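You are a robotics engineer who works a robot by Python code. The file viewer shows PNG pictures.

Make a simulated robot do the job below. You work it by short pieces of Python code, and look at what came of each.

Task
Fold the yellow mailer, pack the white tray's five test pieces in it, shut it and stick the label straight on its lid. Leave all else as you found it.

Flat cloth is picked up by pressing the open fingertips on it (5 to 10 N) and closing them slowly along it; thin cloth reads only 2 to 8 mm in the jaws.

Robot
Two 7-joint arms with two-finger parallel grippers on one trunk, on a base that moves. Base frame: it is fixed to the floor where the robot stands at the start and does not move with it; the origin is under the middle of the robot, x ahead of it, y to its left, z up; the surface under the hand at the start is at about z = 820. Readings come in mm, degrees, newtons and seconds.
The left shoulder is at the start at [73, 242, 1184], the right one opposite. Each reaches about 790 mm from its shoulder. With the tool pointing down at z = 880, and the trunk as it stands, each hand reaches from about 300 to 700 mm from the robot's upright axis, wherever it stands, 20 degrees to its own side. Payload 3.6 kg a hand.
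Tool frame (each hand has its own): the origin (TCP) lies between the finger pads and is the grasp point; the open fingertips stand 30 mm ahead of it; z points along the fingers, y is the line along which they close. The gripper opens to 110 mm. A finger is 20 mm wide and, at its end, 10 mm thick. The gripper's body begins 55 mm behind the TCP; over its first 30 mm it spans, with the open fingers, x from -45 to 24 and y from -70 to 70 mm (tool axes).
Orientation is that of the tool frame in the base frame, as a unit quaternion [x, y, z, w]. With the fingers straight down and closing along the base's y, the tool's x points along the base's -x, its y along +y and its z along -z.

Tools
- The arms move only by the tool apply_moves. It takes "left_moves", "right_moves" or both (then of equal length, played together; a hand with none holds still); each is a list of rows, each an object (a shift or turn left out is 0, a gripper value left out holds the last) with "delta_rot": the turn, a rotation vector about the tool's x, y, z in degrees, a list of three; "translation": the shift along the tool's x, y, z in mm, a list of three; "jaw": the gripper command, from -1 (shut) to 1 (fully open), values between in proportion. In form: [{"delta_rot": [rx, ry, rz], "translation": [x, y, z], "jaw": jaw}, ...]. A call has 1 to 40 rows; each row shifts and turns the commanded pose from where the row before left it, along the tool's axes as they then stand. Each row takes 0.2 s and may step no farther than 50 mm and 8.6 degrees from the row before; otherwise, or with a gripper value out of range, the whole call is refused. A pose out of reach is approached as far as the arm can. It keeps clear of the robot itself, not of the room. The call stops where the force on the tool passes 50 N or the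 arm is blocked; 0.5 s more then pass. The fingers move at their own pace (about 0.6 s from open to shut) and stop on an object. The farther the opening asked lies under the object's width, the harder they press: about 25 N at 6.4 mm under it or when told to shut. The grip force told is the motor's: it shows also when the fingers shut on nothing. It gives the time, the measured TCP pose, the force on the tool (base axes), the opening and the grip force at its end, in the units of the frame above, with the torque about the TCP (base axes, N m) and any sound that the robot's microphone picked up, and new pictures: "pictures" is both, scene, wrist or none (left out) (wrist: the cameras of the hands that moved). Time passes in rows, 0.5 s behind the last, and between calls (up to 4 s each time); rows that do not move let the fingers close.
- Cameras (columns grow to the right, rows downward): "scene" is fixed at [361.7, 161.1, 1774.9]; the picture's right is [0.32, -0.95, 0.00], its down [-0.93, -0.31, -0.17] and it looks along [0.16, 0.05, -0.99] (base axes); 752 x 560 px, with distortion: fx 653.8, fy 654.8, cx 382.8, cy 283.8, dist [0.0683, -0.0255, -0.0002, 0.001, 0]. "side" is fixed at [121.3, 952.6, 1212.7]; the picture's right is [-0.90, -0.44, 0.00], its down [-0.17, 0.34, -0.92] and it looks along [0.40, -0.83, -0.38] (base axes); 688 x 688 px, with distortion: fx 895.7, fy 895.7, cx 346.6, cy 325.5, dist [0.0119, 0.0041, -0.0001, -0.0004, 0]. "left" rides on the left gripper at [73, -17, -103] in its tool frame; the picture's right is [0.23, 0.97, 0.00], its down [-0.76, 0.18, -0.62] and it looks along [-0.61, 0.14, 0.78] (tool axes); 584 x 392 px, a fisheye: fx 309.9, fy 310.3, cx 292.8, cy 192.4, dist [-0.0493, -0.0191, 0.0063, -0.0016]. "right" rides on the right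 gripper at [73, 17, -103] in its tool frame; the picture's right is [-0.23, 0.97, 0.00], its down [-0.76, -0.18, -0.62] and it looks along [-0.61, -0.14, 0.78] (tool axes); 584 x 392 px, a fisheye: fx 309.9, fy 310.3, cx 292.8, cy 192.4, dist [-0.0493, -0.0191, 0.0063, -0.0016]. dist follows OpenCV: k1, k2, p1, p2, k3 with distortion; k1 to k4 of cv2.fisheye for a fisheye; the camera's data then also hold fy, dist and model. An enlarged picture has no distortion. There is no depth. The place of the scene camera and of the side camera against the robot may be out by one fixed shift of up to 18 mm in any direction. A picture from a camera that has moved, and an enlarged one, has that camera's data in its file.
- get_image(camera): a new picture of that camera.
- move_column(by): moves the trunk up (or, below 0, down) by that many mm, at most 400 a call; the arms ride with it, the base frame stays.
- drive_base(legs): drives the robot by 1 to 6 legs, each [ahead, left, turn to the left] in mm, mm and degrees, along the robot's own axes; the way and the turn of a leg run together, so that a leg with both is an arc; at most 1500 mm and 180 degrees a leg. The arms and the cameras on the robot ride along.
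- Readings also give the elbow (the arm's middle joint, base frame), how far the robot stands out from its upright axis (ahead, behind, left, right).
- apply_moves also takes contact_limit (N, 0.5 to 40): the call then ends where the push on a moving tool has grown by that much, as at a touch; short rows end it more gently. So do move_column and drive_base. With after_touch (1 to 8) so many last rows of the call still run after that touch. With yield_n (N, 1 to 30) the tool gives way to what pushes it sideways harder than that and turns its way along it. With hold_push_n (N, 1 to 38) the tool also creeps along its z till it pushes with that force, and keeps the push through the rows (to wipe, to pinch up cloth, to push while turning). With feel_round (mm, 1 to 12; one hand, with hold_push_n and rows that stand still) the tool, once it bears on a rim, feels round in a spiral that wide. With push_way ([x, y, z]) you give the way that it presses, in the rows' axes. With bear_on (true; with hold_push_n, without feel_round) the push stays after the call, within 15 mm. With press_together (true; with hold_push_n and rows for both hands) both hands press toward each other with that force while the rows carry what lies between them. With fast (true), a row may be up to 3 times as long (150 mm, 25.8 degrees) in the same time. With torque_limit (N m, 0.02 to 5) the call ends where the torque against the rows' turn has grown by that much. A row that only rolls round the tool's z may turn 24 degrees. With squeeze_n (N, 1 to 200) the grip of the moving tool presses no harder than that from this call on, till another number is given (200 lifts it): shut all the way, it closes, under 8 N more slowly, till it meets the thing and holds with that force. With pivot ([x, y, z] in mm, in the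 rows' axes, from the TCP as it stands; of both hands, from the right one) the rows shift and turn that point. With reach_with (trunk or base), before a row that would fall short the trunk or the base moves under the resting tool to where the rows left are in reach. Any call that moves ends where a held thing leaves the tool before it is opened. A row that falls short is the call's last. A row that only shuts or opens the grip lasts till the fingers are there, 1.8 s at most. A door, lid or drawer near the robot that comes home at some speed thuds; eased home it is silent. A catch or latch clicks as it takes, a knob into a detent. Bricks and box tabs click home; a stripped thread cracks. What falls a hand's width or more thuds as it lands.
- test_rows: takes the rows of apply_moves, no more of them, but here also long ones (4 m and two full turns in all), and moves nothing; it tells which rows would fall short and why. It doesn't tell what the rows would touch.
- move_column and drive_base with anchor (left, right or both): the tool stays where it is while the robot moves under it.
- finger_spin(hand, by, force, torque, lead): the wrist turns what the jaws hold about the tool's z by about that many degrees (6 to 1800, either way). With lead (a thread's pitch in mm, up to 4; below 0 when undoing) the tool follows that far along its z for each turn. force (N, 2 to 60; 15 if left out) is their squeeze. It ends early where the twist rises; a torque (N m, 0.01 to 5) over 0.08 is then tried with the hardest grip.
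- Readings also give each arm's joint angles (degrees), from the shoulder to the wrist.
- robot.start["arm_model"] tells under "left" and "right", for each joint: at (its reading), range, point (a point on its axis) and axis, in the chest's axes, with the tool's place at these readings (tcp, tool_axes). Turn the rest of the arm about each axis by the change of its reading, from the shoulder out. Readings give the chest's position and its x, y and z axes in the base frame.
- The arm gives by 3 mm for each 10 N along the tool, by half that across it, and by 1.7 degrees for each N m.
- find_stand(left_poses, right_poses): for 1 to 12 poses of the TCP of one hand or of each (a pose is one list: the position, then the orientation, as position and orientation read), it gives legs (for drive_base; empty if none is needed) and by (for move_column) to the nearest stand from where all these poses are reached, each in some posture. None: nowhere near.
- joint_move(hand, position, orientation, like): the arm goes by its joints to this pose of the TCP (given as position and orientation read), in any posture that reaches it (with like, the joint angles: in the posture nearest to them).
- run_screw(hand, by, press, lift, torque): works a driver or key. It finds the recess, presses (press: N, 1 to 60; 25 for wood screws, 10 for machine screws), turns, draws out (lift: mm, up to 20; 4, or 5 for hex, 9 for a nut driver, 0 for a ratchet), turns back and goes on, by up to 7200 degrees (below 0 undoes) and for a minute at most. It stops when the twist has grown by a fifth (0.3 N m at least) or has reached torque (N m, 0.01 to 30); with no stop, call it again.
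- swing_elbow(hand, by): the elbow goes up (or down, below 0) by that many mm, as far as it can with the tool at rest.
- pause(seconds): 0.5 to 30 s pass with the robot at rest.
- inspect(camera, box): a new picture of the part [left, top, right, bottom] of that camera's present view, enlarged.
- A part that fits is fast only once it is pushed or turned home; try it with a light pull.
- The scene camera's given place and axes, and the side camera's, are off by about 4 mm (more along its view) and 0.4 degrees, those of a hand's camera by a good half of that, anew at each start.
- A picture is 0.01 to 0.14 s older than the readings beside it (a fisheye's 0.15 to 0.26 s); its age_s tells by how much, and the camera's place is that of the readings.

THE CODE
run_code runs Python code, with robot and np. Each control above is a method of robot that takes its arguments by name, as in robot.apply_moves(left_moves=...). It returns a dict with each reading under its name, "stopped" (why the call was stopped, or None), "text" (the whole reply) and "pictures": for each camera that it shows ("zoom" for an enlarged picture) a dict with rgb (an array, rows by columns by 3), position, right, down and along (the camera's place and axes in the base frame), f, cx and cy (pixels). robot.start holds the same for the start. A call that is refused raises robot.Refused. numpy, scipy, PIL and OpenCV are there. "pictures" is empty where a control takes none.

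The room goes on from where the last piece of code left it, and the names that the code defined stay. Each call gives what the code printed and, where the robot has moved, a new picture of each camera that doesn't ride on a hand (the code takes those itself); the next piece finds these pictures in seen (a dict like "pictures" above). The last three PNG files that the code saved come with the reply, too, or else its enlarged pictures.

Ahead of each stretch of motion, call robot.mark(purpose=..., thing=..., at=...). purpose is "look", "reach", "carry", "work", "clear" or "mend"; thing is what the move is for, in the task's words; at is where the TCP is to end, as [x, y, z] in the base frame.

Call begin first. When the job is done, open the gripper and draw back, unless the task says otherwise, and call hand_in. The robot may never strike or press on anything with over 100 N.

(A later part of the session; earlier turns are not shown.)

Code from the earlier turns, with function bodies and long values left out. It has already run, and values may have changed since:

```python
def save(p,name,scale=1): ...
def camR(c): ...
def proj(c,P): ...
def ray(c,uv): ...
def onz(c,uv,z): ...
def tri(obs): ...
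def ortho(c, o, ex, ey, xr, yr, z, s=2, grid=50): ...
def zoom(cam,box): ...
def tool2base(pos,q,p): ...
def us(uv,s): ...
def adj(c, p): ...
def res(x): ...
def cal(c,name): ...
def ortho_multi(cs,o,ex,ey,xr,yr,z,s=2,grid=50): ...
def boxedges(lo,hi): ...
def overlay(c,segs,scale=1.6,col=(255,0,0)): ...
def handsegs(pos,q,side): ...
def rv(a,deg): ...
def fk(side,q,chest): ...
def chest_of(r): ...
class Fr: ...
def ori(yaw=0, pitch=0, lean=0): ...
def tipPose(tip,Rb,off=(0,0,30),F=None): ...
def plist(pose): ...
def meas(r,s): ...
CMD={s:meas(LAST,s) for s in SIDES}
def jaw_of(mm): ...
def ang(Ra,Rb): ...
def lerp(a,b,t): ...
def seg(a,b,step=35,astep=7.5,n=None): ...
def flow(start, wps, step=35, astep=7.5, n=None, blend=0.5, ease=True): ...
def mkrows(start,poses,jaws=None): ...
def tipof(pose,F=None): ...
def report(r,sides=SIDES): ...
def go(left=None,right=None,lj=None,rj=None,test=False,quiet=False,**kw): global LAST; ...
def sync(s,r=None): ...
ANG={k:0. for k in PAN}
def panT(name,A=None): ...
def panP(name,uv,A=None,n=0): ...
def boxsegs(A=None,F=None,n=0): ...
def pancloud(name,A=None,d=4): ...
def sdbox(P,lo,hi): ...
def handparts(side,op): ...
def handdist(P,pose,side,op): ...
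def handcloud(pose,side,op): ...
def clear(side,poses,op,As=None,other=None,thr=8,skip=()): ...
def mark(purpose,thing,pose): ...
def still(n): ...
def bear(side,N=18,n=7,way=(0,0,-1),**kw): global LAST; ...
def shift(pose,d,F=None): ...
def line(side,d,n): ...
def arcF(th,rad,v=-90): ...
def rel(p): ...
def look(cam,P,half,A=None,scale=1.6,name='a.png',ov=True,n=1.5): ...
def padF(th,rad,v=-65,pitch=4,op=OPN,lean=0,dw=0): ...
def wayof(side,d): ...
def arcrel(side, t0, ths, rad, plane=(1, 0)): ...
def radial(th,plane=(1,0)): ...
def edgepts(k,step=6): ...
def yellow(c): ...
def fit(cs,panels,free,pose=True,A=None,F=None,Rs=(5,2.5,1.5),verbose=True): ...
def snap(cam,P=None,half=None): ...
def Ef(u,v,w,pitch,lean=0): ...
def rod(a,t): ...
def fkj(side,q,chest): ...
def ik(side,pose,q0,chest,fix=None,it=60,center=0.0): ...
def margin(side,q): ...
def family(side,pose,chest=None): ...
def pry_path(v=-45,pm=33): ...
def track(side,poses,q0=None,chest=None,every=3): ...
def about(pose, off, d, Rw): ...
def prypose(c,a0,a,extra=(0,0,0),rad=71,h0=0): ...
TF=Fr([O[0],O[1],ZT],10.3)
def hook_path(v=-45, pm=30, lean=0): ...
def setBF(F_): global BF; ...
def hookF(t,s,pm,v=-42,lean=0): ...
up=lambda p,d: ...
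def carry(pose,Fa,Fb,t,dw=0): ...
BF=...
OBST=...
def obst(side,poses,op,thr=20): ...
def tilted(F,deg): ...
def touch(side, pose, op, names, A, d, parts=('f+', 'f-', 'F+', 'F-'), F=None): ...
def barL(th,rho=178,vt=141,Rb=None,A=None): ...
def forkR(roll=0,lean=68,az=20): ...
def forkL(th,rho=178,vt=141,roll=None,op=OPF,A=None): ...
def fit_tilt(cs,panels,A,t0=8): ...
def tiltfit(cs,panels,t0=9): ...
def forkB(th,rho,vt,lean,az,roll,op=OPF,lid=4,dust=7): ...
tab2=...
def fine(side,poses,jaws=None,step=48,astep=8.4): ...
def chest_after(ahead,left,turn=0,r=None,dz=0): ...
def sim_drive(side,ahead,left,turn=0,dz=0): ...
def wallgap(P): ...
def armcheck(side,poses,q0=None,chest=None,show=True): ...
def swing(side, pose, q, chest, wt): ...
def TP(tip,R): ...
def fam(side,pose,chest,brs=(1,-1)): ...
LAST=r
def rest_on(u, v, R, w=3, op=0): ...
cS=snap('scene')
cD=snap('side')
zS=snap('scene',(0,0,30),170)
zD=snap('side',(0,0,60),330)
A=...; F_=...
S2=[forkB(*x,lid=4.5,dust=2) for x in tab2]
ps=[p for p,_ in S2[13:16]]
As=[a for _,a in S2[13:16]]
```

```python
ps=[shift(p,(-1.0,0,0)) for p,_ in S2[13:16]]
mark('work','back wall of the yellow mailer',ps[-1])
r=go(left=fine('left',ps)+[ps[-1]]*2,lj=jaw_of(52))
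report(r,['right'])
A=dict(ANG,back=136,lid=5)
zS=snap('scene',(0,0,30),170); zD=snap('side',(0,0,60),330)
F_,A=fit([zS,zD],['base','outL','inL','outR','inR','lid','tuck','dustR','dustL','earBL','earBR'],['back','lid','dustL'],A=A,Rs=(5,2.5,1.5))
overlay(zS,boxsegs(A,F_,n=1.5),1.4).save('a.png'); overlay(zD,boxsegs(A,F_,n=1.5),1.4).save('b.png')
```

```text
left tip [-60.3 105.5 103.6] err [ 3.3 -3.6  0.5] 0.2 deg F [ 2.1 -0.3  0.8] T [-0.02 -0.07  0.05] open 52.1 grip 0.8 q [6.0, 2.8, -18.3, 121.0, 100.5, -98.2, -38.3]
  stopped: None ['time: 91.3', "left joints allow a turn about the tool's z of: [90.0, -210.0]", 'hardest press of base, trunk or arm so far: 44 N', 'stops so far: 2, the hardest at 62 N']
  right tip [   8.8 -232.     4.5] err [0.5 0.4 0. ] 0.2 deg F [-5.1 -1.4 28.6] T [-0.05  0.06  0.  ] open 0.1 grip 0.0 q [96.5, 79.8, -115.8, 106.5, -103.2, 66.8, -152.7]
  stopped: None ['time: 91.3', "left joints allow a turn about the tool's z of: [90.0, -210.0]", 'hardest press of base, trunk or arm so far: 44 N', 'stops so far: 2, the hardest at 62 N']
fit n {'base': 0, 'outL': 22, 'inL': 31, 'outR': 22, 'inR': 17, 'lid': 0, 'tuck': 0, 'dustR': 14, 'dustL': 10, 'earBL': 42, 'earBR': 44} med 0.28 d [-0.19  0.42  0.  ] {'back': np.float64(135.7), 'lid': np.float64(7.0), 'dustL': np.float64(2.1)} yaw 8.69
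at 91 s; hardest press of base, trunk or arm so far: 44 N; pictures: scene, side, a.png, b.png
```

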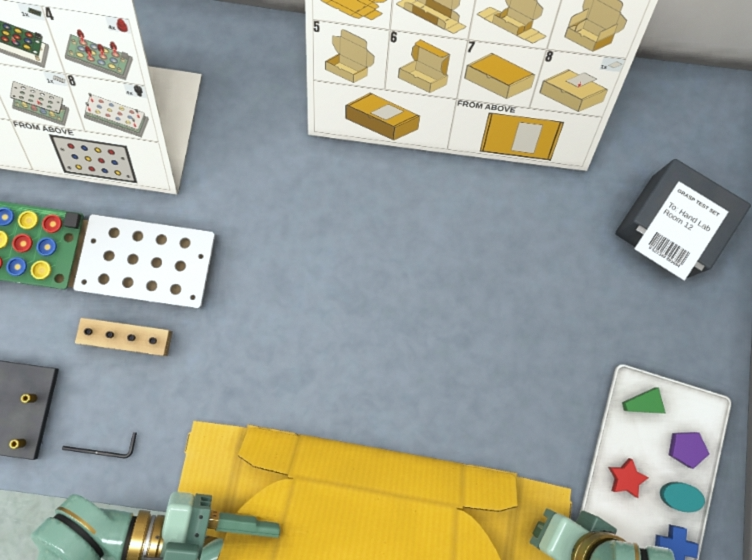

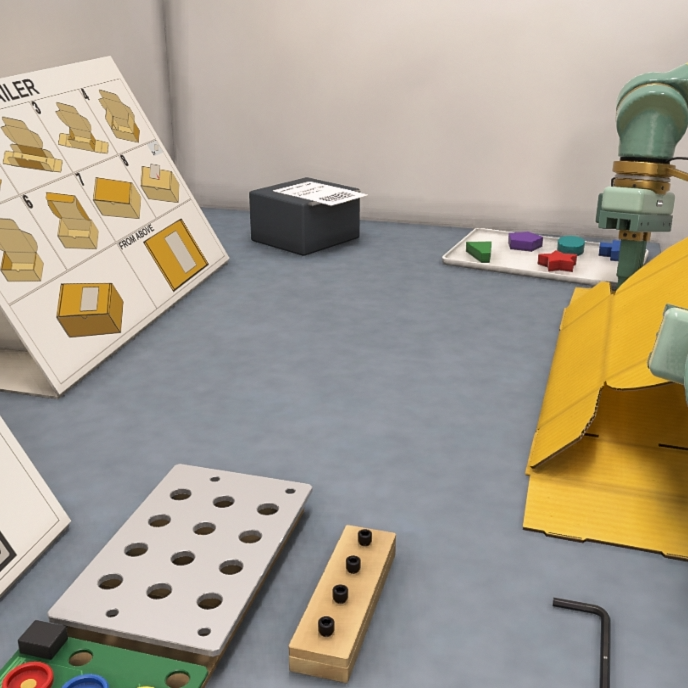

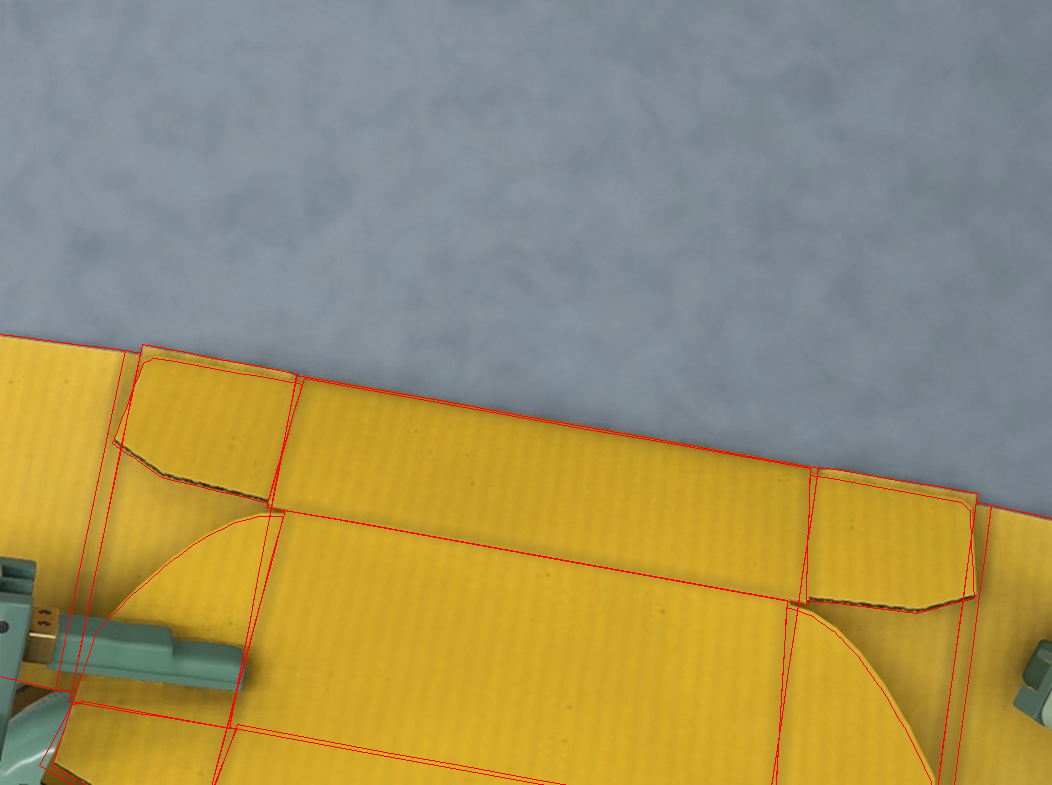

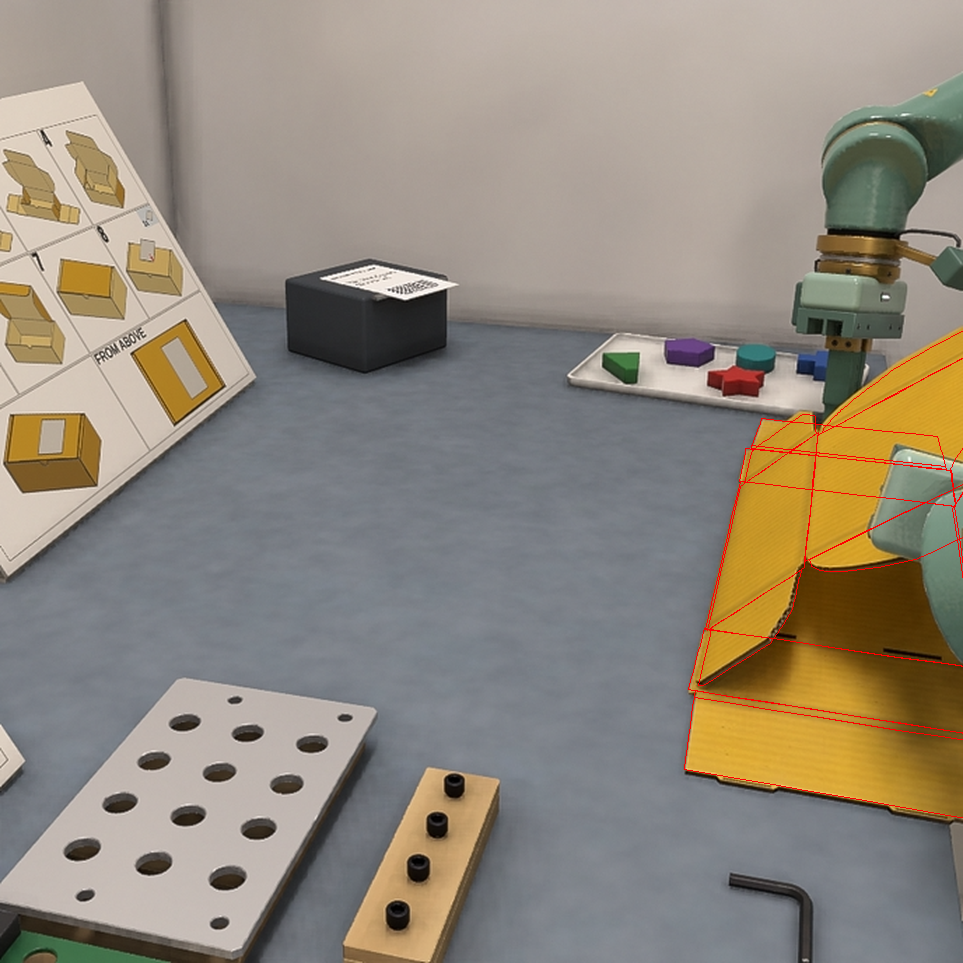

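```python
setBF(F_); ANG.update(back=64,lid=0,dustL=0)
def sideA(s,out,sp,A=None):
    k='L' if s>0 else 'R'; A=dict(A or ANG); A['out'+k]=out; A['sp'+k]=sp/2; A['in'+k]=sp/2; return A
def hookS(s,th,sl,lam,yaw,u):
    side='left' if s>0 else 'right'; k='L' if s>0 else 'R'
    A=sideA(s,0,th); Rb=ori(yaw=yaw,lean=s*lam); z=Rb[:,2]
    Rp,_=panT('in'+k,A); n=Rp[:,2]
    if th<=90-lam:
        E=panP('in'+k,(u,s*265.8),A,-1.5); d=np.array([0,-s*np.cos(np.radians(lam)),np.sin(np.radians(lam))])
        p=tipPose(E+z*sl-d*14,Rb)
    else:
        E=panP('in'+k,(u,s*(265.8-sl)),A,-1.5); d=n
        dd=np.array([0,-s*np.cos(np.radians(lam)),np.sin(np.radians(lam))]); w=max(abs((Rb@np.array([x,y,0]))@dd) for x in(-10,10) for y in(-10,10))
        p=tipPose(E-dd*w-d*3,Rb)
    return touch(side,p,0,['in'+k],A,d),A
print('table edge at v=266,-266:',[round(float((-184-TF.inv(BF.P((0,v,0)))[0])),1) for v in (266,145,-145,-266)])
tabS=[(0,18),(6,17),(12,16),(20,15),(30,14),(42,14),(54,14),(66,16),(78,17),(90,18),(102,19),(114,20),(124,20),(132,20)]
for yw in (0,-45,-90):
    H=[hookS(1,t,sl,30,yw,-68) for t,sl in tabS]
    print('left yaw',yw); clear('left',[p for p,_ in H],0,[a for _,a in H],thr=6); obst('left',[p for p,_ in H],0)
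    q=armcheck('left',flow(CMD['left'],[shift(H[0][0],(0,30,120)),H[0][0]])+[p for p,_ in H])
for yw,lam in ((-45,12),(-45,22),(-70,22),(-90,22),(-90,30),(-60,30)):
    H=[hookS(-1,t,sl,lam,yw,-60) for t,sl in tabS]
    print('right yaw',yw,lam); clear('right',[p for p,_ in H],0,[a for _,a in H],thr=6); obst('right',[p for p,_ in H],0)
    q=armcheck('right',flow(CMD['right'],[shift(H[0][0],(0,10,60)),H[0][0]])+[p for p,_ in H])
```

```text
box in table frame [-138.3   -8.4    0. ] 8.72
table edge at v=266,-266: [-53.0, -49.7, -41.7, -38.3]
left yaw 0
clear left {('inL', 'f-'): (-0.0, 4), ('inL', 'F-'): (4.2, 0), 'table': (-26.0, 0), ('inL', 'f+'): (3.1, 13)}
obst left {'table': (3.3, 0)}
arm left  table gap 100 joint margin 3 err 0.000 end q [  39.   29.  -56.  128.   89. -104.  105.] elbow TF [-299.  526.  129.]
left yaw -45
clear left {('inL', 'f-'): (0.0, 0), ('inL', 'F-'): (4.2, 0), 'table': (-30.0, 0), ('inL', 'f+'): (1.7, 13), ('earFL', 'f-'): (5.7, 13)}
obst left {'table': (-2.7, 0)}
arm left  table gap 101 joint margin 6 err 0.000 end q [  38.   29.  -54.  128.   89. -105.   60.] elbow TF [-305.  526.  125.]
left yaw -90
clear left {('inL', 'f+'): (-0.0, 4), ('inL', 'f-'): (-0.0, 4), ('inL', 'F+'): (4.2, 0), ('inL', 'F-'): (4.2, 0), 'table': (-26.0, 0)}
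obst left {'table': (-0.6, 0)}
arm left  table gap 103 joint margin 8 err 0.000 end q [  38.   28.  -54.  128.   89. -106.   15.] elbow TF [-305.  521.  122.]
right yaw -45 12
clear right {('inR', 'f+'): (0.0, 0), ('inR', 'F+'): (4.0, 0), 'table': (-23.7, 0), ('inR', 'f-'): (3.5, 13)}
obst right {'table': (5.6, 0)}
arm right wall gap 37 table gap 144 joint margin 14 err 0.000 end q [  76.   87.  -90.  130. -118.   76. -114.] elbow TF [-419. -400.  347.]
right yaw -45 22
clear right {('inR', 'f+'): (0.0, 0), ('inR', 'F+'): (4.1, 0), 'table': (-27.6, 0), ('inR', 'f-'): (2.5, 13)}
obst right {'table': (4.2, 0)}
arm right wall gap 37 table gap 131 joint margin 19 err 0.000 end q [  74.   91.  -91.  125. -103.   67. -124.] elbow TF [-435. -402.  352.]
right yaw -70 22
clear right {('inR', 'f+'): (0.0, 0), ('inR', 'f-'): (1.9, 13), ('inR', 'F+'): (4.1, 0), ('inR', 'F-'): (5.4, 0), 'table': (-26.6, 0)}
obst right {'table': (4.4, 0)}
arm right wall gap 37 table gap 132 joint margin 19 err 0.000 end q [  72.   91.  -89.  125. -103.   67.  -99.] elbow TF [-435. -402.  353.]
right yaw -90 22
clear right {('inR', 'f+'): (-0.0, 6), ('inR', 'f-'): (-0.0, 6), ('inR', 'F+'): (4.1, 0), ('inR', 'F-'): (4.1, 0), 'table': (-24.6, 0)}
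obst right {'pieces': (19.1, 0), 'table': (7.2, 0)}
arm right wall gap 37 table gap 133 joint margin 19 err 0.000 end q [  71.   90.  -87.  125. -103.   67.  -78.] elbow TF [-434. -402.  352.]
right yaw -90 30
clear right {('inR', 'f+'): (-0.0, 5), ('inR', 'f-'): (-0.0, 4), ('inR', 'F+'): (4.2, 0), ('inR', 'F-'): (4.2, 0), 'table': (-26.0, 0)}
obst right {'pieces': (10.9, 0), 'table': (7.1, 0)}
arm right wall gap 33 table gap 119 joint margin 21 err 0.000 end q [ 69.  92. -88. 121. -89.  61. -89.] elbow TF [-441. -402.  355.]
right yaw -60 30
clear right {('inR', 'f+'): (0.0, 13), ('inR', 'f-'): (1.4, 13), ('inR', 'F+'): (4.2, 0), 'table': (-29.6, 0)}
obst right {'pieces': (17.6, 0), 'table': (3.7, 0)}
arm right wall gap 32 table gap 118 joint margin 20 err 0.000 end q [  71.   92.  -91.  120.  -89.   61. -120.] elbow TF [-441. -402.  354.]
at 91 s; hardest press of base, trunk or arm so far: 44 N; pictures: none, as the robot has not moved
```

```python
AM=robot.start['arm_model']
for s in ('left','right'):
    m=AM[s]; 
    try: print(s,[j['range'] for j in m['joints']])
    except Exception as e: print(s,str(m)[:600])
tabS=[(0,14),(6,13),(12,12),(20,11),(30,10),(42,10),(54,10),(66,16),(78,17),(90,18),(102,19),(114,20),(124,20),(132,20)]
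HL=[hookS(1,t,sl,28,-20,-68) for t,sl in tabS]
print([tipof(p).round(0) for p,_ in HL])
for (u,v,yw,ln) in ((-5,148,-20,-25),(5,148,0,-28),(5,148,30,-28),(10,146,60,-28),(10,146,90,-28)):
    hp=rest_on(u,v,ori(yaw=yw,lean=ln))
    print('holder',u,v,yw,ln)
    clear('right',[hp]*len(HL),0,[a for _,a in HL],other=([p for p,_ in HL],0),thr=12,skip=('outL',))
    armcheck('right',flow(CMD['right'],[shift(CMD['right'],(0,0,60)),shift(hp,(0,0,60)),hp]))
```

```text
left {'at': [45.95, 73.16, -34.19, 110.46, 121.3, -122.42, 71.83], 'range': [[-66.0, 170.0], [-23.0, 147.0], [-147.0, 147.0], [2.0, 144.0], [-164.0, 164.0], [-164.0, 164.0], [-172.0, 172.0]], 'point': [[19.4, 173.4, 0.2], [19.4, 241.5, 0.2], [38.9, 331.1, -18.6], [112.4, 535.3, -56.1], [204.2, 514.9, -33.8], [366.4, 419.6, 20.6], [374.5, 419.6, -33.8]], 'axis': [[0.0, -1.0, -0.0002], [0.6949, -0.0001, 0.7191], [-0.2083, -0.9572, 0.2011], [0.1787, -0.2394, -0.9543], [-0.8281, 0.4871, -0.2773], [-0.8877, -0.2701, 0.3728], [-0.148, -0.0002, 0.989]], 'slides': [False, False, False, False, False, False,
right {'at': [110.58, 8.84, -99.03, 100.14, -108.9, 97.16, -120.02], 'range': [[-66.0, 170.0], [-23.0, 147.0], [-147.0, 147.0], [2.0, 144.0], [-164.0, 164.0], [-164.0, 164.0], [-172.0, 172.0]], 'point': [[19.4, -173.9, 0.2], [19.4, -242.0, 0.1], [105.9, -256.3, 32.7], [313.7, -261.5, 105.9], [344.1, -169.8, 101.3], [350.3, 23.6, 71.4], [358.4, 23.6, 17.0]], 'axis': [[0.0, -1.0, -0.0002], [0.352, 0.0002, -0.936], [0.9249, -0.1538, 0.3477], [-0.325, 0.1548, 0.9329], [0.0313, 0.9877, -0.153], [-0.6674, 0.4338, -0.6053], [0.1479, 0.0007, -0.989]], 'slides': [False, False, False, False, False, False, Fal
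[array([-68., 271., -19.]), array([-68., 271., -10.]), array([-68., 271.,  -2.]), array([-68., 269.,   9.]), array([-68., 264.,  21.]), array([-68., 255.,  34.]), array([-68., 245.,  44.]), array([-68., 230.,  46.]), array([-68., 219.,  50.]), array([-68., 208.,  51.]), array([-68., 197.,  49.]), array([-68., 187.,  46.]), array([-68., 179.,  43.]), array([-68., 173.,  39.])]
holder -5 148 -20 -25
clear right {'table': (3.0, 0), 'hand': (13.2, 13), ('inL', 'F+'): (1.6, 13)}
arm right wall gap 44 table gap 156 joint margin 18 err 0.000 end q [  81.   32. -101.  113. -127.   62.  -91.] elbow TF [-192. -230.  277.]
holder 5 148 0 -28
clear right {'table': (3.0, 0), 'hand': (36.5, 13), ('inL', 'F+'): (7.1, 13)}
arm right wall gap 44 table gap 150 joint margin 18 err 0.000 end q [  82.   33. -102.  112. -123.   57. -113.] elbow TF [-195. -236.  279.]
holder 5 148 30 -28
clear right {'table': (3.0, 0), 'hand': (40.2, 13), ('inL', 'f+'): (12.0, 13), ('inL', 'F+'): (2.8, 13)}
arm right wall gap 44 table gap 152 joint margin 17 err 0.000 end q [  86.   32. -106.  112. -120.   53. -140.] elbow TF [-189. -233.  294.]
holder 10 146 60 -28
clear right {'table': (3.0, 0), 'hand': (41.9, 13), ('inL', 'F+'): (6.1, 13)}
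arm right wall gap 44 table gap 152 joint margin 3 err 0.000 end q [  91.   31. -112.  111. -115.   47. -168.] elbow TF [-181. -227.  318.]
holder 10 146 90 -28
clear right {'table': (3.0, 0), 'hand': (49.7, 13)}
arm right wall gap 44 table gap 150 joint margin -8 err 0.000 end q [  81.   33. -100.  111. -122.   58.  155.] elbow TF [-197. -237.  275.]
at 91 s; hardest press of base, trunk or arm so far: 44 N; pictures: none, as the robot has not moved
```

```python
ANG.update(back=64,lid=0,dustL=0)
S2=[forkB(*x,lid=3,dust=1) for x in tab2]
S2b=forkB(57,155,110,85,5,47,56,lid=2,dust=1)
back=[p for p,_ in S2[14:4:-1]]+[S2b[0]]
out1=shift(S2b[0],(-12,85,4))
pa=flow(CMD['left'],back+[out1],step=36,blend=0.4)
print(len(pa),[tipof(p).round(0) for p in pa])
for b in (58,64,72): clear('left',pa[-5:],54,dict(ANG,back=b),thr=10)
obst('left',pa,54); armcheck('left',pa)
go(left=pa,lj=jaw_of(54),test=True);
```

```text
11 [array([-51., 109., 116.]), array([-21., 108., 138.]), array([ 11., 108., 153.]), array([ 39., 107., 161.]), array([ 66., 106., 164.]), array([ 94., 105., 162.]), array([118., 105., 158.]), array([140., 107., 150.]), array([142., 138., 148.]), array([137., 174., 150.]), array([135., 192., 151.])]
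clear left {('lid', 'f+'): (1.2, 1), ('dustL', 'f+'): (-3.3, 1), ('dustL', 'F+'): (-7.7, 1)}
clear left {('lid', 'f+'): (-1.0, 0), ('dustL', 'f+'): (-6.4, 0), ('dustL', 'F+'): (-8.2, 0)}
clear left {('dustL', 'F+'): (6.4, 0), ('lid', 'f-'): (5.1, 1), ('dustL', 'f-'): (2.0, 2), ('dustL', 'F-'): (3.8, 2)}
obst left {}
arm left  table gap 63 joint margin 23 err 0.000 end q [ 37.  12. -15.  83. 125. -90.  -0.] elbow TF [-289.  454.  107.]
test 11 rows: every row is in reach
at 91 s; hardest press of base, trunk or arm so far: 44 N; pictures: scene, side
```

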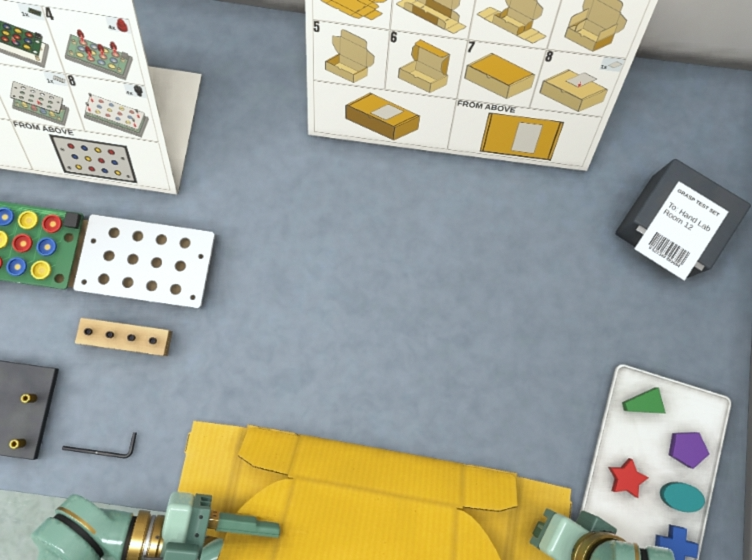

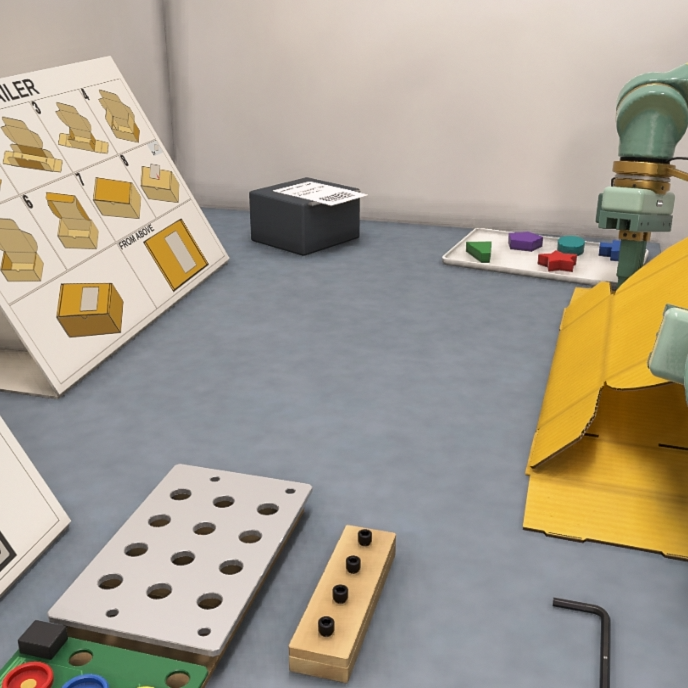

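```python
S2b=forkB(56,155,110,85,5,46,58,lid=2,dust=1)
out1=shift(S2b[0],(-3,82,2))
pa=flow(CMD['left'],[p for p,_ in S2[14:4:-1]]+[S2b[0],out1],step=32,blend=0.4)
mark('clear','back wall of the yellow mailer',out1)
r=go(left=pa,lj=jaw_of(58))
report(r,['right'])
A=dict(ANG,back=64,lid=1)
zS=snap('scene',(30,0,30),230); zD=snap('side',(0,0,60),330)
F_,A=fit([zS,zD],['base','outL','inL','outR','inR','lid','tuck','dustR','dustL','earBL','earBR'],['back','lid','dustL'],A=A,Rs=(14,8,5,2.5,1.5))
overlay(zS,boxsegs(A,F_,n=1.5),1.4).save('a.png'); overlay(zD,boxsegs(A,F_,n=1.5),1.4).save('b.png')
```

```text
left tip [147.8 186.8 148.4] err [ 2.3 -1.7 -0. ] 0.2 deg F [-0.6 -1.3 -0.1] T [0.   0.   0.02] open 57.8 grip 0.1 q [38.1, 7.2, -9.7, 79.2, 122.4, -96.4, 2.1]
  stopped: None ['time: 94.2', "left joints allow a turn about the tool's z of: [190.0, -200.0]", 'hardest press of base, trunk or arm so far: 44 N', 'stops so far: 2, the hardest at 62 N']
  right tip [   8.9 -231.9    4.5] err [0.5 0.5 0. ] 0.2 deg F [-5.1 -0.5 29.8] T [-0.08  0.04 -0.01] open 0.1 grip 0.1 q [96.6, 79.9, -115.8, 106.7, -103.3, 66.9, -152.8]
  stopped: None ['time: 94.2', "left joints allow a turn about the tool's z of: [190.0, -200.0]", 'hardest press of base, trunk or arm so far: 44 N', 'stops so far: 2, the hardest at 62 N']
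fit n {'base': 0, 'outL': 0, 'inL': 33, 'outR': 1, 'inR': 42, 'lid': 0, 'tuck': 96, 'dustR': 61, 'dustL': 47, 'earBL': 22, 'earBR': 36} med 0.35 d [-0.46 -0.44 -0.05] {'back': np.float64(56.3), 'lid': np.float64(0.9), 'dustL': np.float64(1.3)} yaw 8.67
at 94 s; hardest press of base, trunk or arm so far: 44 N; pictures: scene, side, a.png, b.png
```

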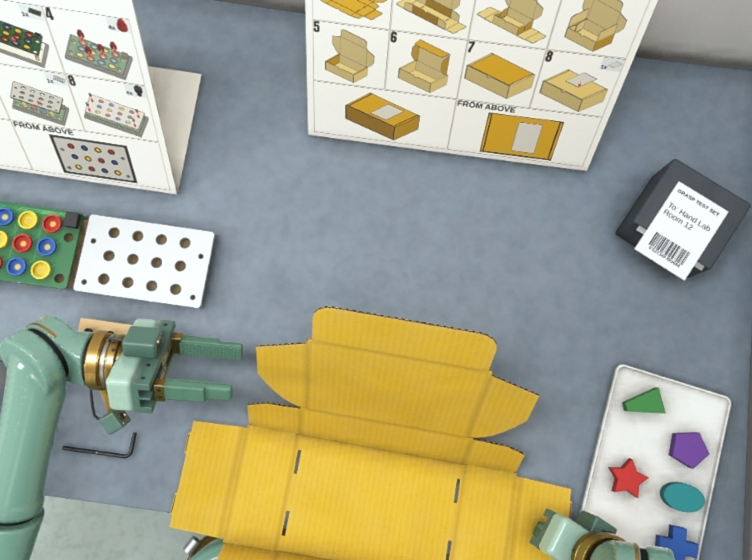

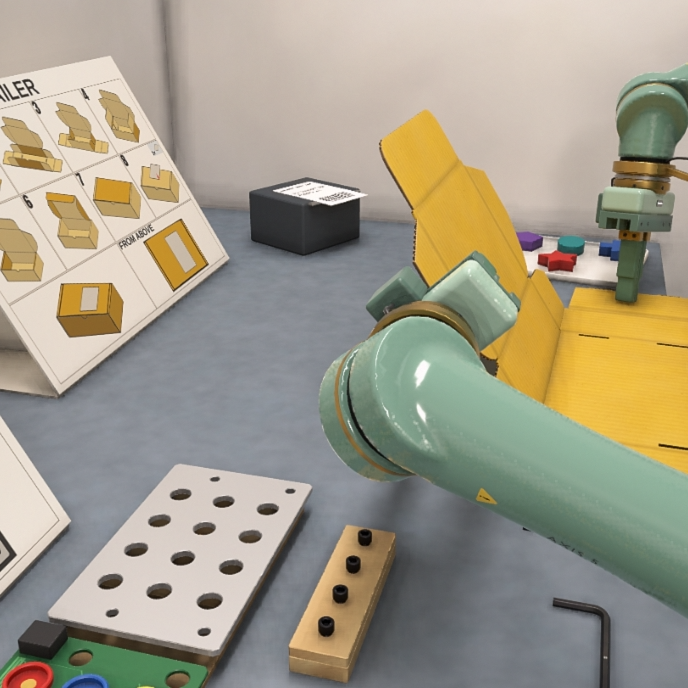

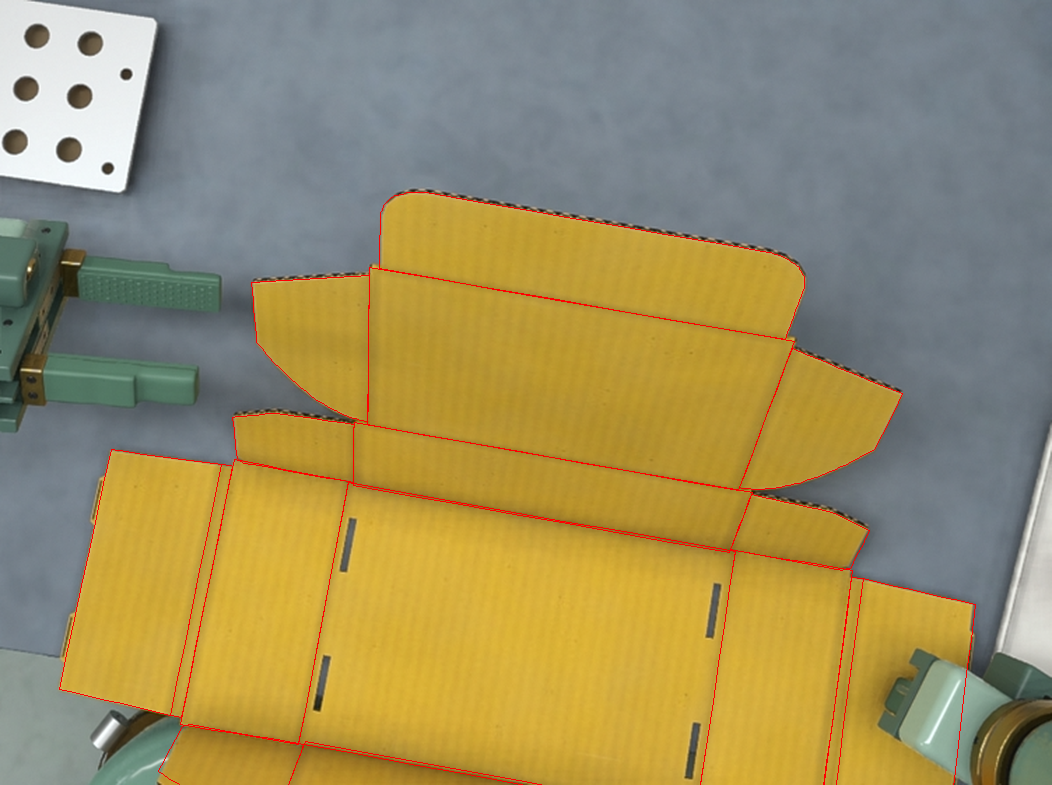

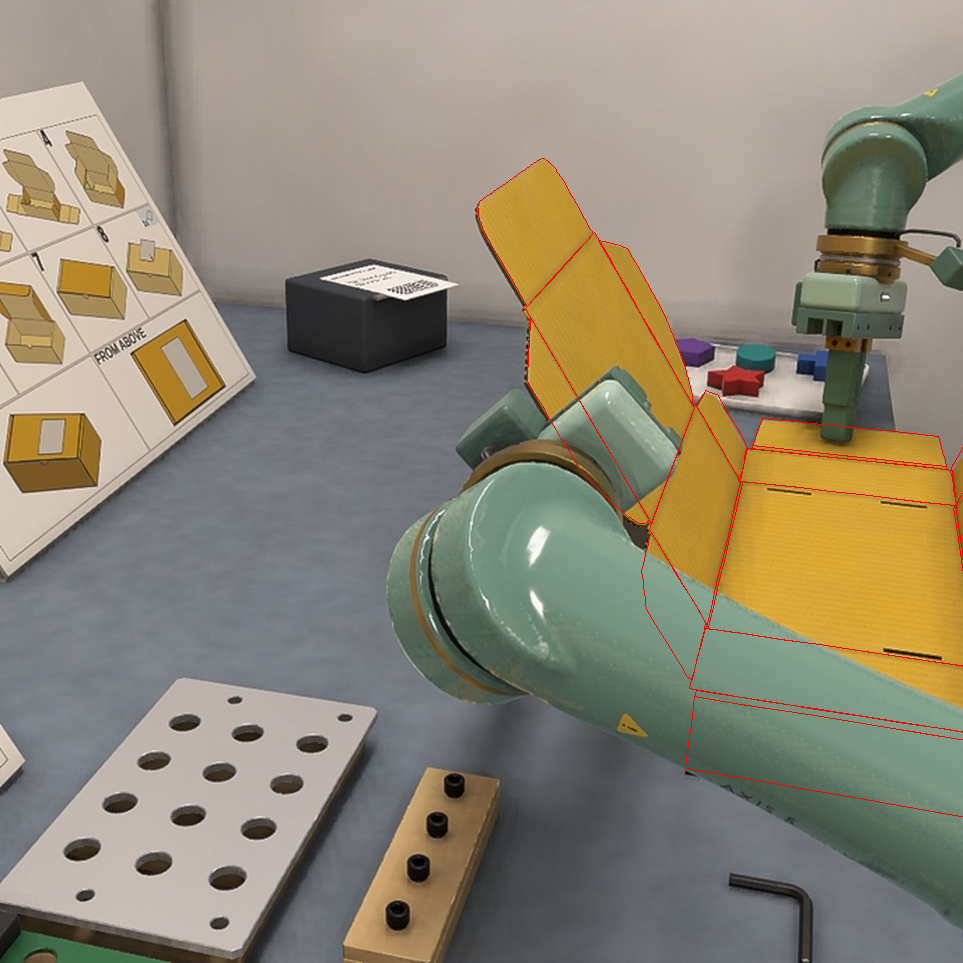

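```python
setBF(F_); ANG.update(back=56.3,lid=0.9,dustL=1.0); sync('left')
def hookS(s,th,sl,lam,yaw,u,pitch=0,out=0):
    side='left' if s>0 else 'right'; k='L' if s>0 else 'R'
    A=sideA(s,out,th); Rb=ori(yaw=yaw,lean=s*lam,pitch=pitch); z=Rb[:,2]
    Rp,_=panT('in'+k,A); n=Rp[:,2]; dd=np.array([0,-s*np.cos(np.radians(lam)),np.sin(np.radians(lam))])
    if th<=90-lam:
        E=panP('in'+k,(u,s*265.8),A,-1.5); d=dd
        p=tipPose(E+z*sl-d*14,Rb)
    else:
        E=panP('in'+k,(u,s*(265.8-sl)),A,-1.5); d=n
        w=max(abs((Rb@np.array([x,y,0]))@dd) for x in(-10,10) for y in(-10,10))
        p=tipPose(E-dd*w-d*3,Rb)
    return touch(side,p,0,['in'+k],A,d),A
tabS=[(0,15),(6,14),(12,13),(20,12),(30,11),(42,11),(54,11),(66,14),(78,16),(90,18),(102,19),(114,20),(124,20),(132,20)]
us=[-68,-68,-68,-67,-66,-65,-64,-63,-62,-61,-60,-60,-60,-60]
HL=[hookS(1,t,sl,28,0,u,pitch=-8) for (t,sl),u in zip(tabS,us)]
print([tipof(p).round(0) for p,_ in HL])
hp=rest_on(8,148,ori(yaw=0,lean=-27))
preL=shift(HL[0][0],(2,18,32))
pl=flow(CMD['left'],[lerp(shift(CMD['left'],(-60,70,10)),shift(preL,(60,20,70)),0.45),preL],step=40)
pr=flow(CMD['right'],[shift(CMD['right'],(0,10,40)),shift(hp,(0,-25,38)),shift(hp,(0,0,3))],step=42,n=len(pl))
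pl=flow(CMD['left'],[lerp(shift(CMD['left'],(-60,70,10)),shift(preL,(60,20,70)),0.45),preL],step=40,n=len(pr))
print(len(pl),len(pr),[tipof(p).round(0) for p in pl],[tipof(p).round(0) for p in pr])
opl=np.maximum(0,np.linspace(58,-40,len(pl)))
clear('left',pl,opl,thr=15,other=(pr,0)); obst('left',pl,opl); q=armcheck('left',pl); armcheck('left',[p for p,_ in HL],q)
clear('right',pr,0,thr=15); obst('right',pr,0); armcheck('right',pr)
clear('left',[p for p,_ in HL],0,[a for _,a in HL],other=(hp,0),thr=8); obst('left',[p for p,_ in HL],0)
clear('right',[hp]*len(HL),0,[a for _,a in HL],thr=12,skip=('outL',))
go(left=pl+[shift(HL[0][0],(0,6,0))]+[p for p,_ in HL],right=pr,test=True);
```

```text
box in table frame [-138.8   -9.2    0. ] 8.7
[array([-70., 268., -18.]), array([-70., 268., -10.]), array([-70., 268.,  -1.]), array([-69., 266.,   9.]), array([-68., 261.,  22.]), array([-67., 253.,  34.]), array([-66., 242.,  45.]), array([-63., 229.,  50.]), array([-62., 217.,  52.]), array([-61., 206.,  52.]), array([-60., 196.,  51.]), array([-60., 186.,  48.]), array([-60., 178.,  45.]), array([-60., 172.,  41.])]
11 11 [array([137., 197., 145.]), array([115., 217., 140.]), array([ 93., 236., 134.]), array([ 71., 253., 125.]), array([ 49., 266., 113.]), array([ 28., 274.,  99.]), array([  7., 279.,  81.]), array([-15., 281.,  62.]), array([-36., 283.,  42.]), array([-57., 285.,  23.]), array([-68., 286.,  14.])] [array([   9., -227.,   25.]), array([   9., -195.,   44.]), array([   9., -152.,   45.]), array([   9., -110.,   45.]), array([  9., -68.,  45.]), array([  9., -26.,  45.]), array([ 9., 16., 45.]), array([ 8., 58., 45.]), array([  8., 100.,  45.]), array([  8., 136.,  27.]), array([  8., 148.,  11.])]
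clear left {'hand': (118.5, 10), 'table': (7.9, 10)}
obst left {'table': (9.2, 10)}
arm left  table gap 64 joint margin 20 err 0.000 end q [  32.   45.  -43.  124.  105. -104.   86.] elbow TF [-347.  600.  156.]
arm left  table gap 109 joint margin 18 err 0.000 end q [  50.   30.  -62.  120.  100. -101.  103.] elbow TF [-262.  527.  159.]
clear right {('outL', 'f+'): (7.6, 10), ('outL', 'f-'): (3.0, 10), 'table': (6.0, 10)}
obst right {'table': (6.0, 10)}
arm right wall gap 46 table gap 155 joint margin 19 err 0.000 end q [  83.   33. -102.  111. -122.   58. -113.] elbow TF [-191. -233.  285.]
clear left {('inL', 'f-'): (-0.0, 6), ('inL', 'F-'): (5.6, 0), 'table': (-24.1, 0), 'hand': (18.6, 13), ('inL', 'f+'): (3.7, 13)}
obst left {'table': (2.4, 0)}
clear right {'table': (3.0, 0), ('inL', 'F+'): (6.4, 13)}
test 26 rows: every row is in reach
at 94 s; hardest press of base, trunk or arm so far: 44 N; pictures: scene, side
```

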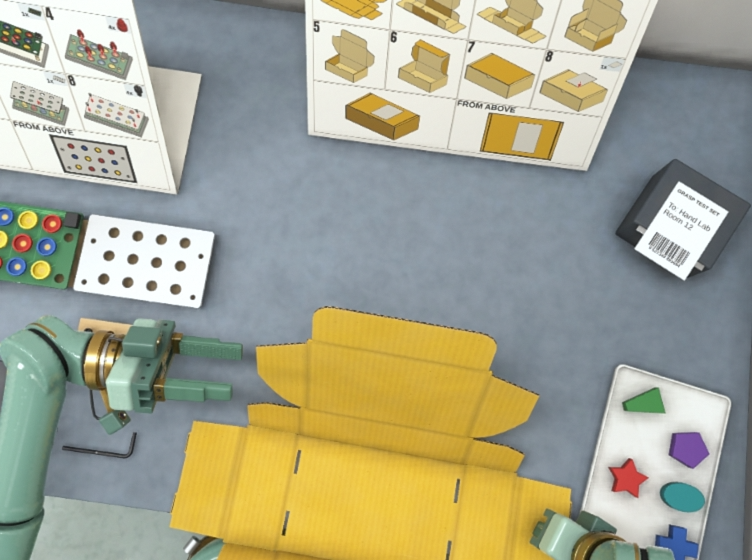

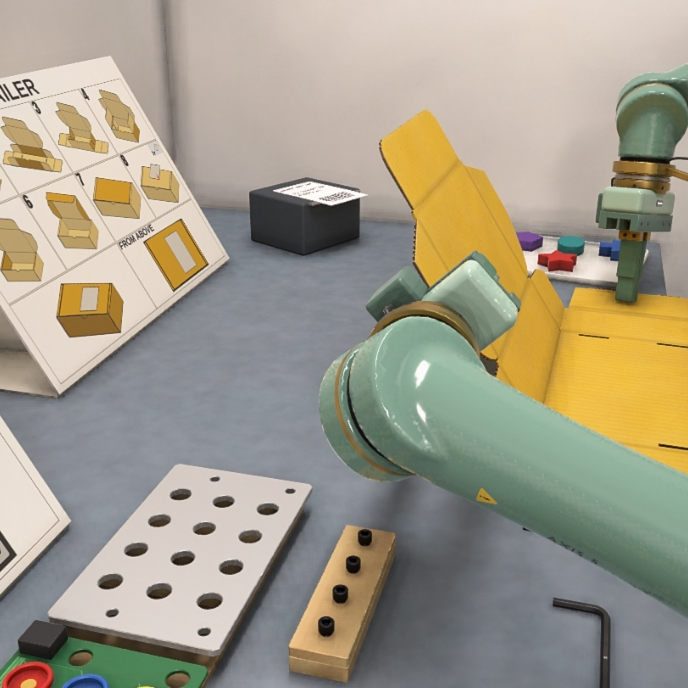

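```python
sync('right')
r0=shift(CMD['right'],(0,0,20))
pr=[r0]+flow(r0,[shift(r0,(0,10,20)),shift(hp,(0,-25,38)),shift(hp,(0,0,6))],step=46)
pl=flow(CMD['left'],[lerp(shift(CMD['left'],(-60,70,10)),shift(preL,(60,20,70)),0.45),shift(preL,(0,0,3))],step=40,n=len(pr))
opl=np.maximum(0,np.linspace(50,-40,len(pl)))
print(len(pl),len(pr))
mark('reach','left side wall of the yellow mailer',pr[-1])
r=go(left=pl,right=pr,lj=[jaw_of(o) for o in opl])
```

```text
11 11
  left tip [-68.6 286.6  18.2] err [-0.5  0.2  1.5] 0.2 deg F [-0.3  0.  -0.8] T [-0.03 -0.01 -0.03] open 0.1 grip 20.1 q [28.4, 42.5, -38.5, 124.8, 106.4, -108.8, 87.4]
  right tip [  7.1 148.1   7.3] err [-0.8  0.  -6.3] 0.3 deg F [ 0.6 -3.   9.4] T [-0.04  0.01 -0.02] open 0.1 grip 0.0 q [86.0, 31.9, -106.4, 111.7, -120.4, 53.7, -110.2]
  stopped: None ['time: 97.5', "left joints allow a turn about the tool's z of: [280.0, -90.0]", "right joints allow a turn about the tool's z of: [320.0, -100.0]", 'hardest press of base, trunk or arm so far: 44 N', 'stops so far: 2, the hardest at 62 N']
at 98 s; hardest press of base, trunk or arm so far: 44 N; pictures: scene, side
```

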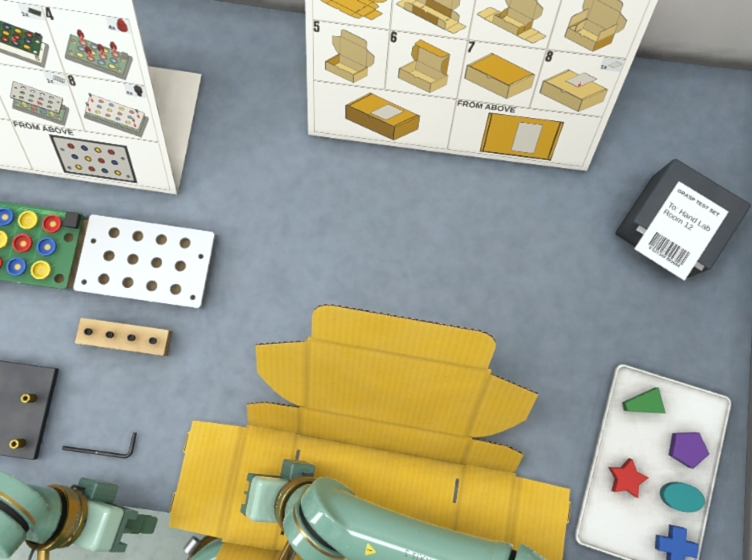

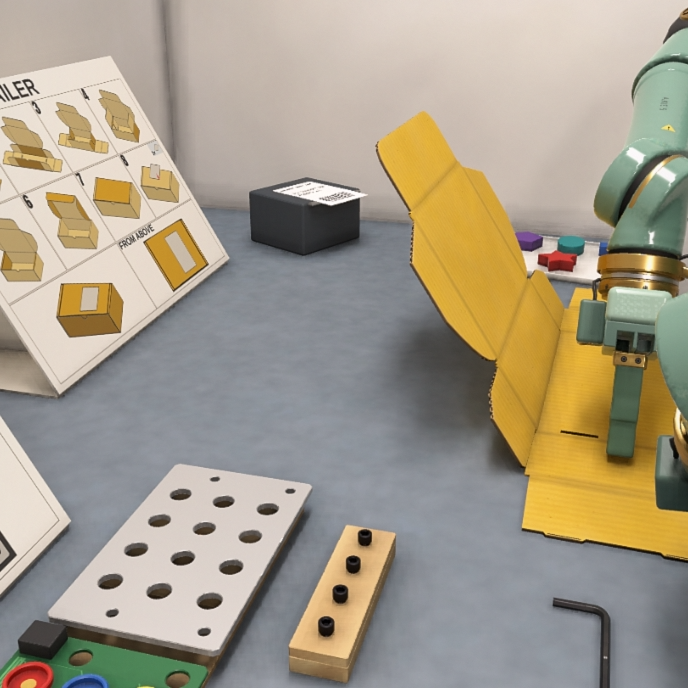

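```python
mark('work','left side wall of the yellow mailer',hp)
r=bear('right',26,4)
sync('left')
cL=snap('left')
A=dict(ANG); zS=snap('scene',(30,0,30),230); zD=snap('side',(0,60,60),330)
F_,A=fit([zS,zD],['inL','inR','tuck','dustR','dustL','earBL','earBR'],['back','lid'],A=A,Rs=(4,2.5,1.5))
edge=[(TF.P((-184,v,0)),TF.P((-184,v+40,0))) for v in range(60,420,40)]
overlay(cL,boxsegs(A,F_,n=1.5)+edge,2).save('a.png')
```

```text
left tip [-68.6 286.2  18.3] err [-0.5 -0.3  1.6] 0.3 deg F [ 0.2  0.5 -0.4] T [-0.01 -0.02 -0.02] open 0.1 grip 19.6 q [28.5, 42.4, -38.6, 124.6, 106.4, -108.8, 87.4]
  right tip [  7.5 147.5   4.6] err [-0.5 -0.7 -9.1] 0.5 deg F [ 0.5 -4.8 25. ] T [-0.03  0.02 -0.01] open 0.1 grip 0.1 q [85.6, 32.0, -106.5, 111.5, -120.8, 53.2, -110.2]
  stopped: None ['time: 98.5', "right joints allow a turn about the tool's z of: [320.0, -100.0]", 'hardest press of base, trunk or arm so far: 44 N', 'stops so far: 2, the hardest at 62 N']
fit n {'inL': 53, 'inR': 33, 'tuck': 96, 'dustR': 61, 'dustL': 60, 'earBL': 37, 'earBR': 37} med 0.37 d [ 0.15  2.14 -0.15] {'back': np.float64(55.7), 'lid': np.float64(0.9)} yaw 8.55
at 99 s; hardest press of base, trunk or arm so far: 44 N; pictures: scene, side, a.png
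```

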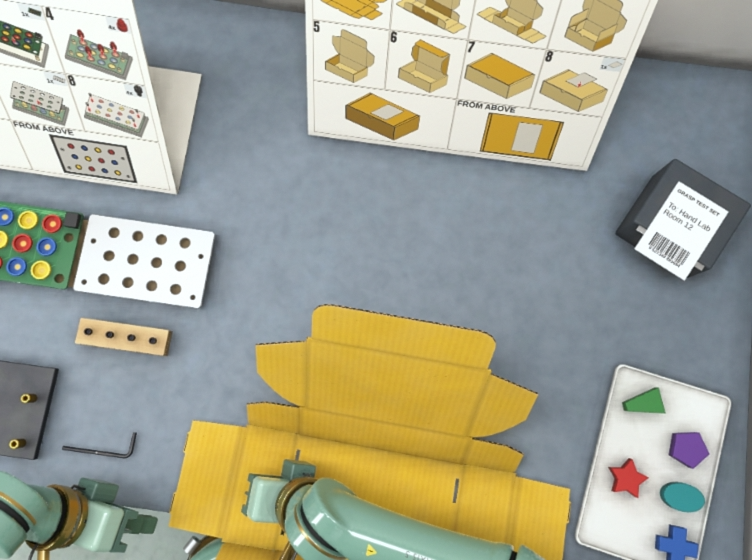

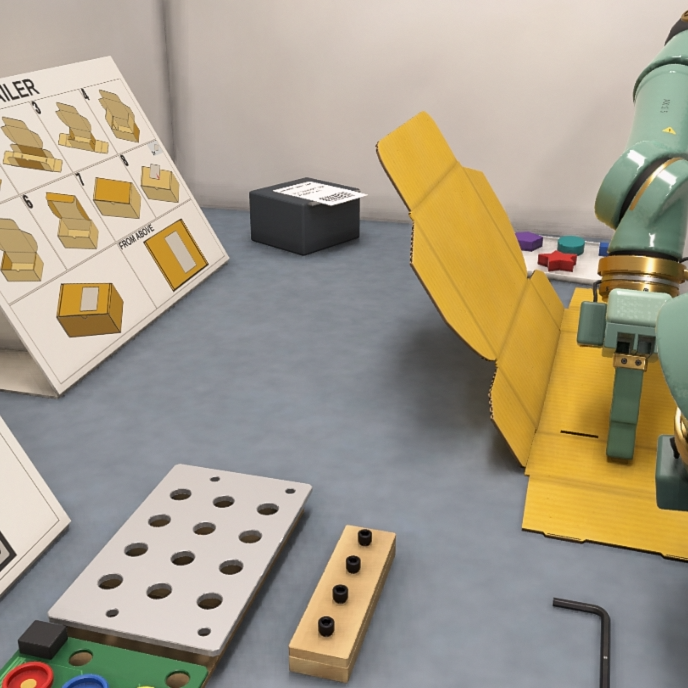

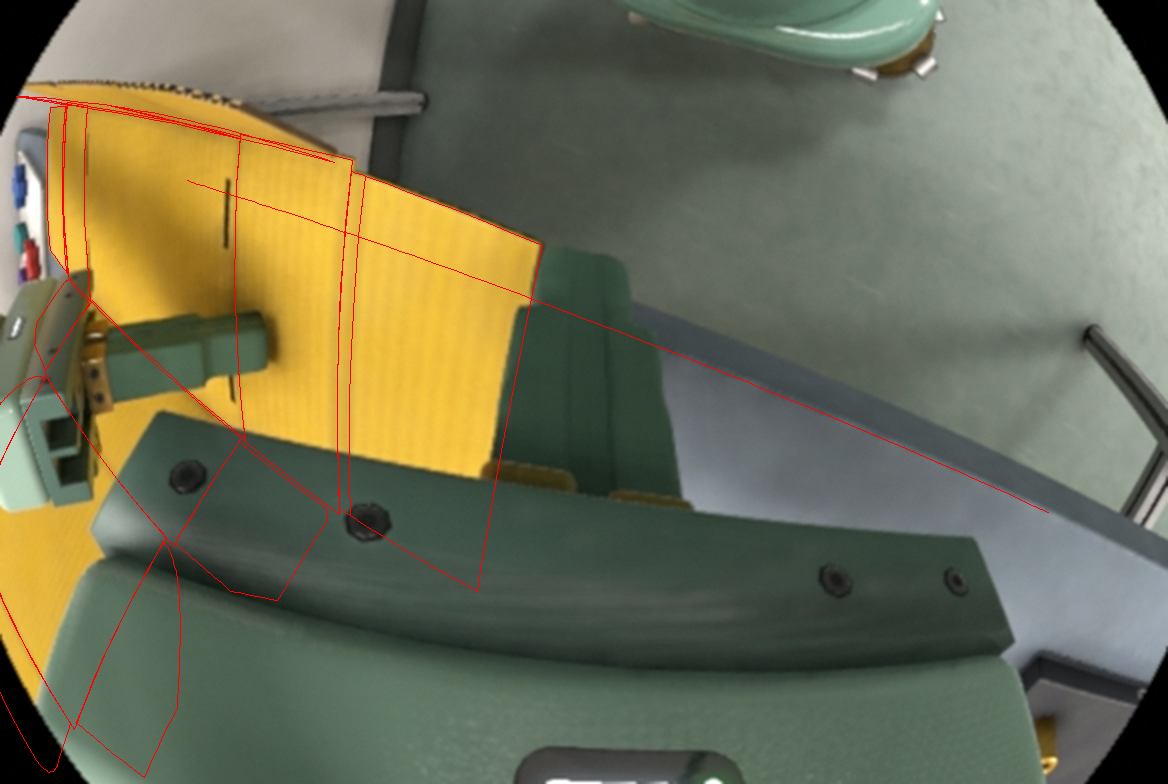

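```python
setBF(F_); ANG['back']=55.7
us=[-67,-67,-67,-66,-65,-64,-63,-62,-61,-60,-60,-60,-60,-60]
HL=[hookS(1,t,sl,28,0,u,pitch=-8) for (t,sl),u in zip(tabS,us)]
pa=[shift(HL[0][0],(0,11,12)),shift(HL[0][0],(0,4,0))]+[p for p,_ in HL[:6]]
obst('left',pa,0)
mark('work','left inner wall of the yellow mailer',HL[-1][0])
r=go(left=pa+[pa[-1]])
report(r,['right'])
cL=snap('left'); overlay(cL,boxsegs(HL[5][1],n=1.5),1.6).save('a.png')
zD=look('side',(0,200,30),150,HL[5][1],1.2,'b.png')
```

```text
box in table frame [-138.6   -7.5    0. ] 8.58
obst left {'table': (0.4, 1)}
  left tip [-65.7 255.1  30.8] err [-0.2  2.4 -3.4] 0.4 deg F [-2.6  3.6 -0.3] T [ 0.06  0.05 -0.06] open 0.1 grip 19.2 q [34.1, 38.6, -43.3, 125.3, 106.4, -110.8, 94.9]
  stopped: None ['time: 100.5', "left joints allow a turn about the tool's z of: [290.0, -80.0]", 'hardest press of base, trunk or arm so far: 44 N', 'stops so far: 2, the hardest at 62 N']
  right tip [  7.1 145.7   4.4] err [ 0.   0.  -0.2] 0.1 deg F [ 0.3 -5.9 25.7] T [-0.05  0.05  0.01] open 0.1 grip 0.0 q [85.6, 32.1, -106.5, 111.5, -120.8, 53.2, -110.3]
  stopped: None ['time: 100.5', "left joints allow a turn about the tool's z of: [290.0, -80.0]", 'hardest press of base, trunk or arm so far: 44 N', 'stops so far: 2, the hardest at 62 N']
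at 101 s; hardest press of base, trunk or arm so far: 44 N; pictures: scene, side, a.png, b.png
```

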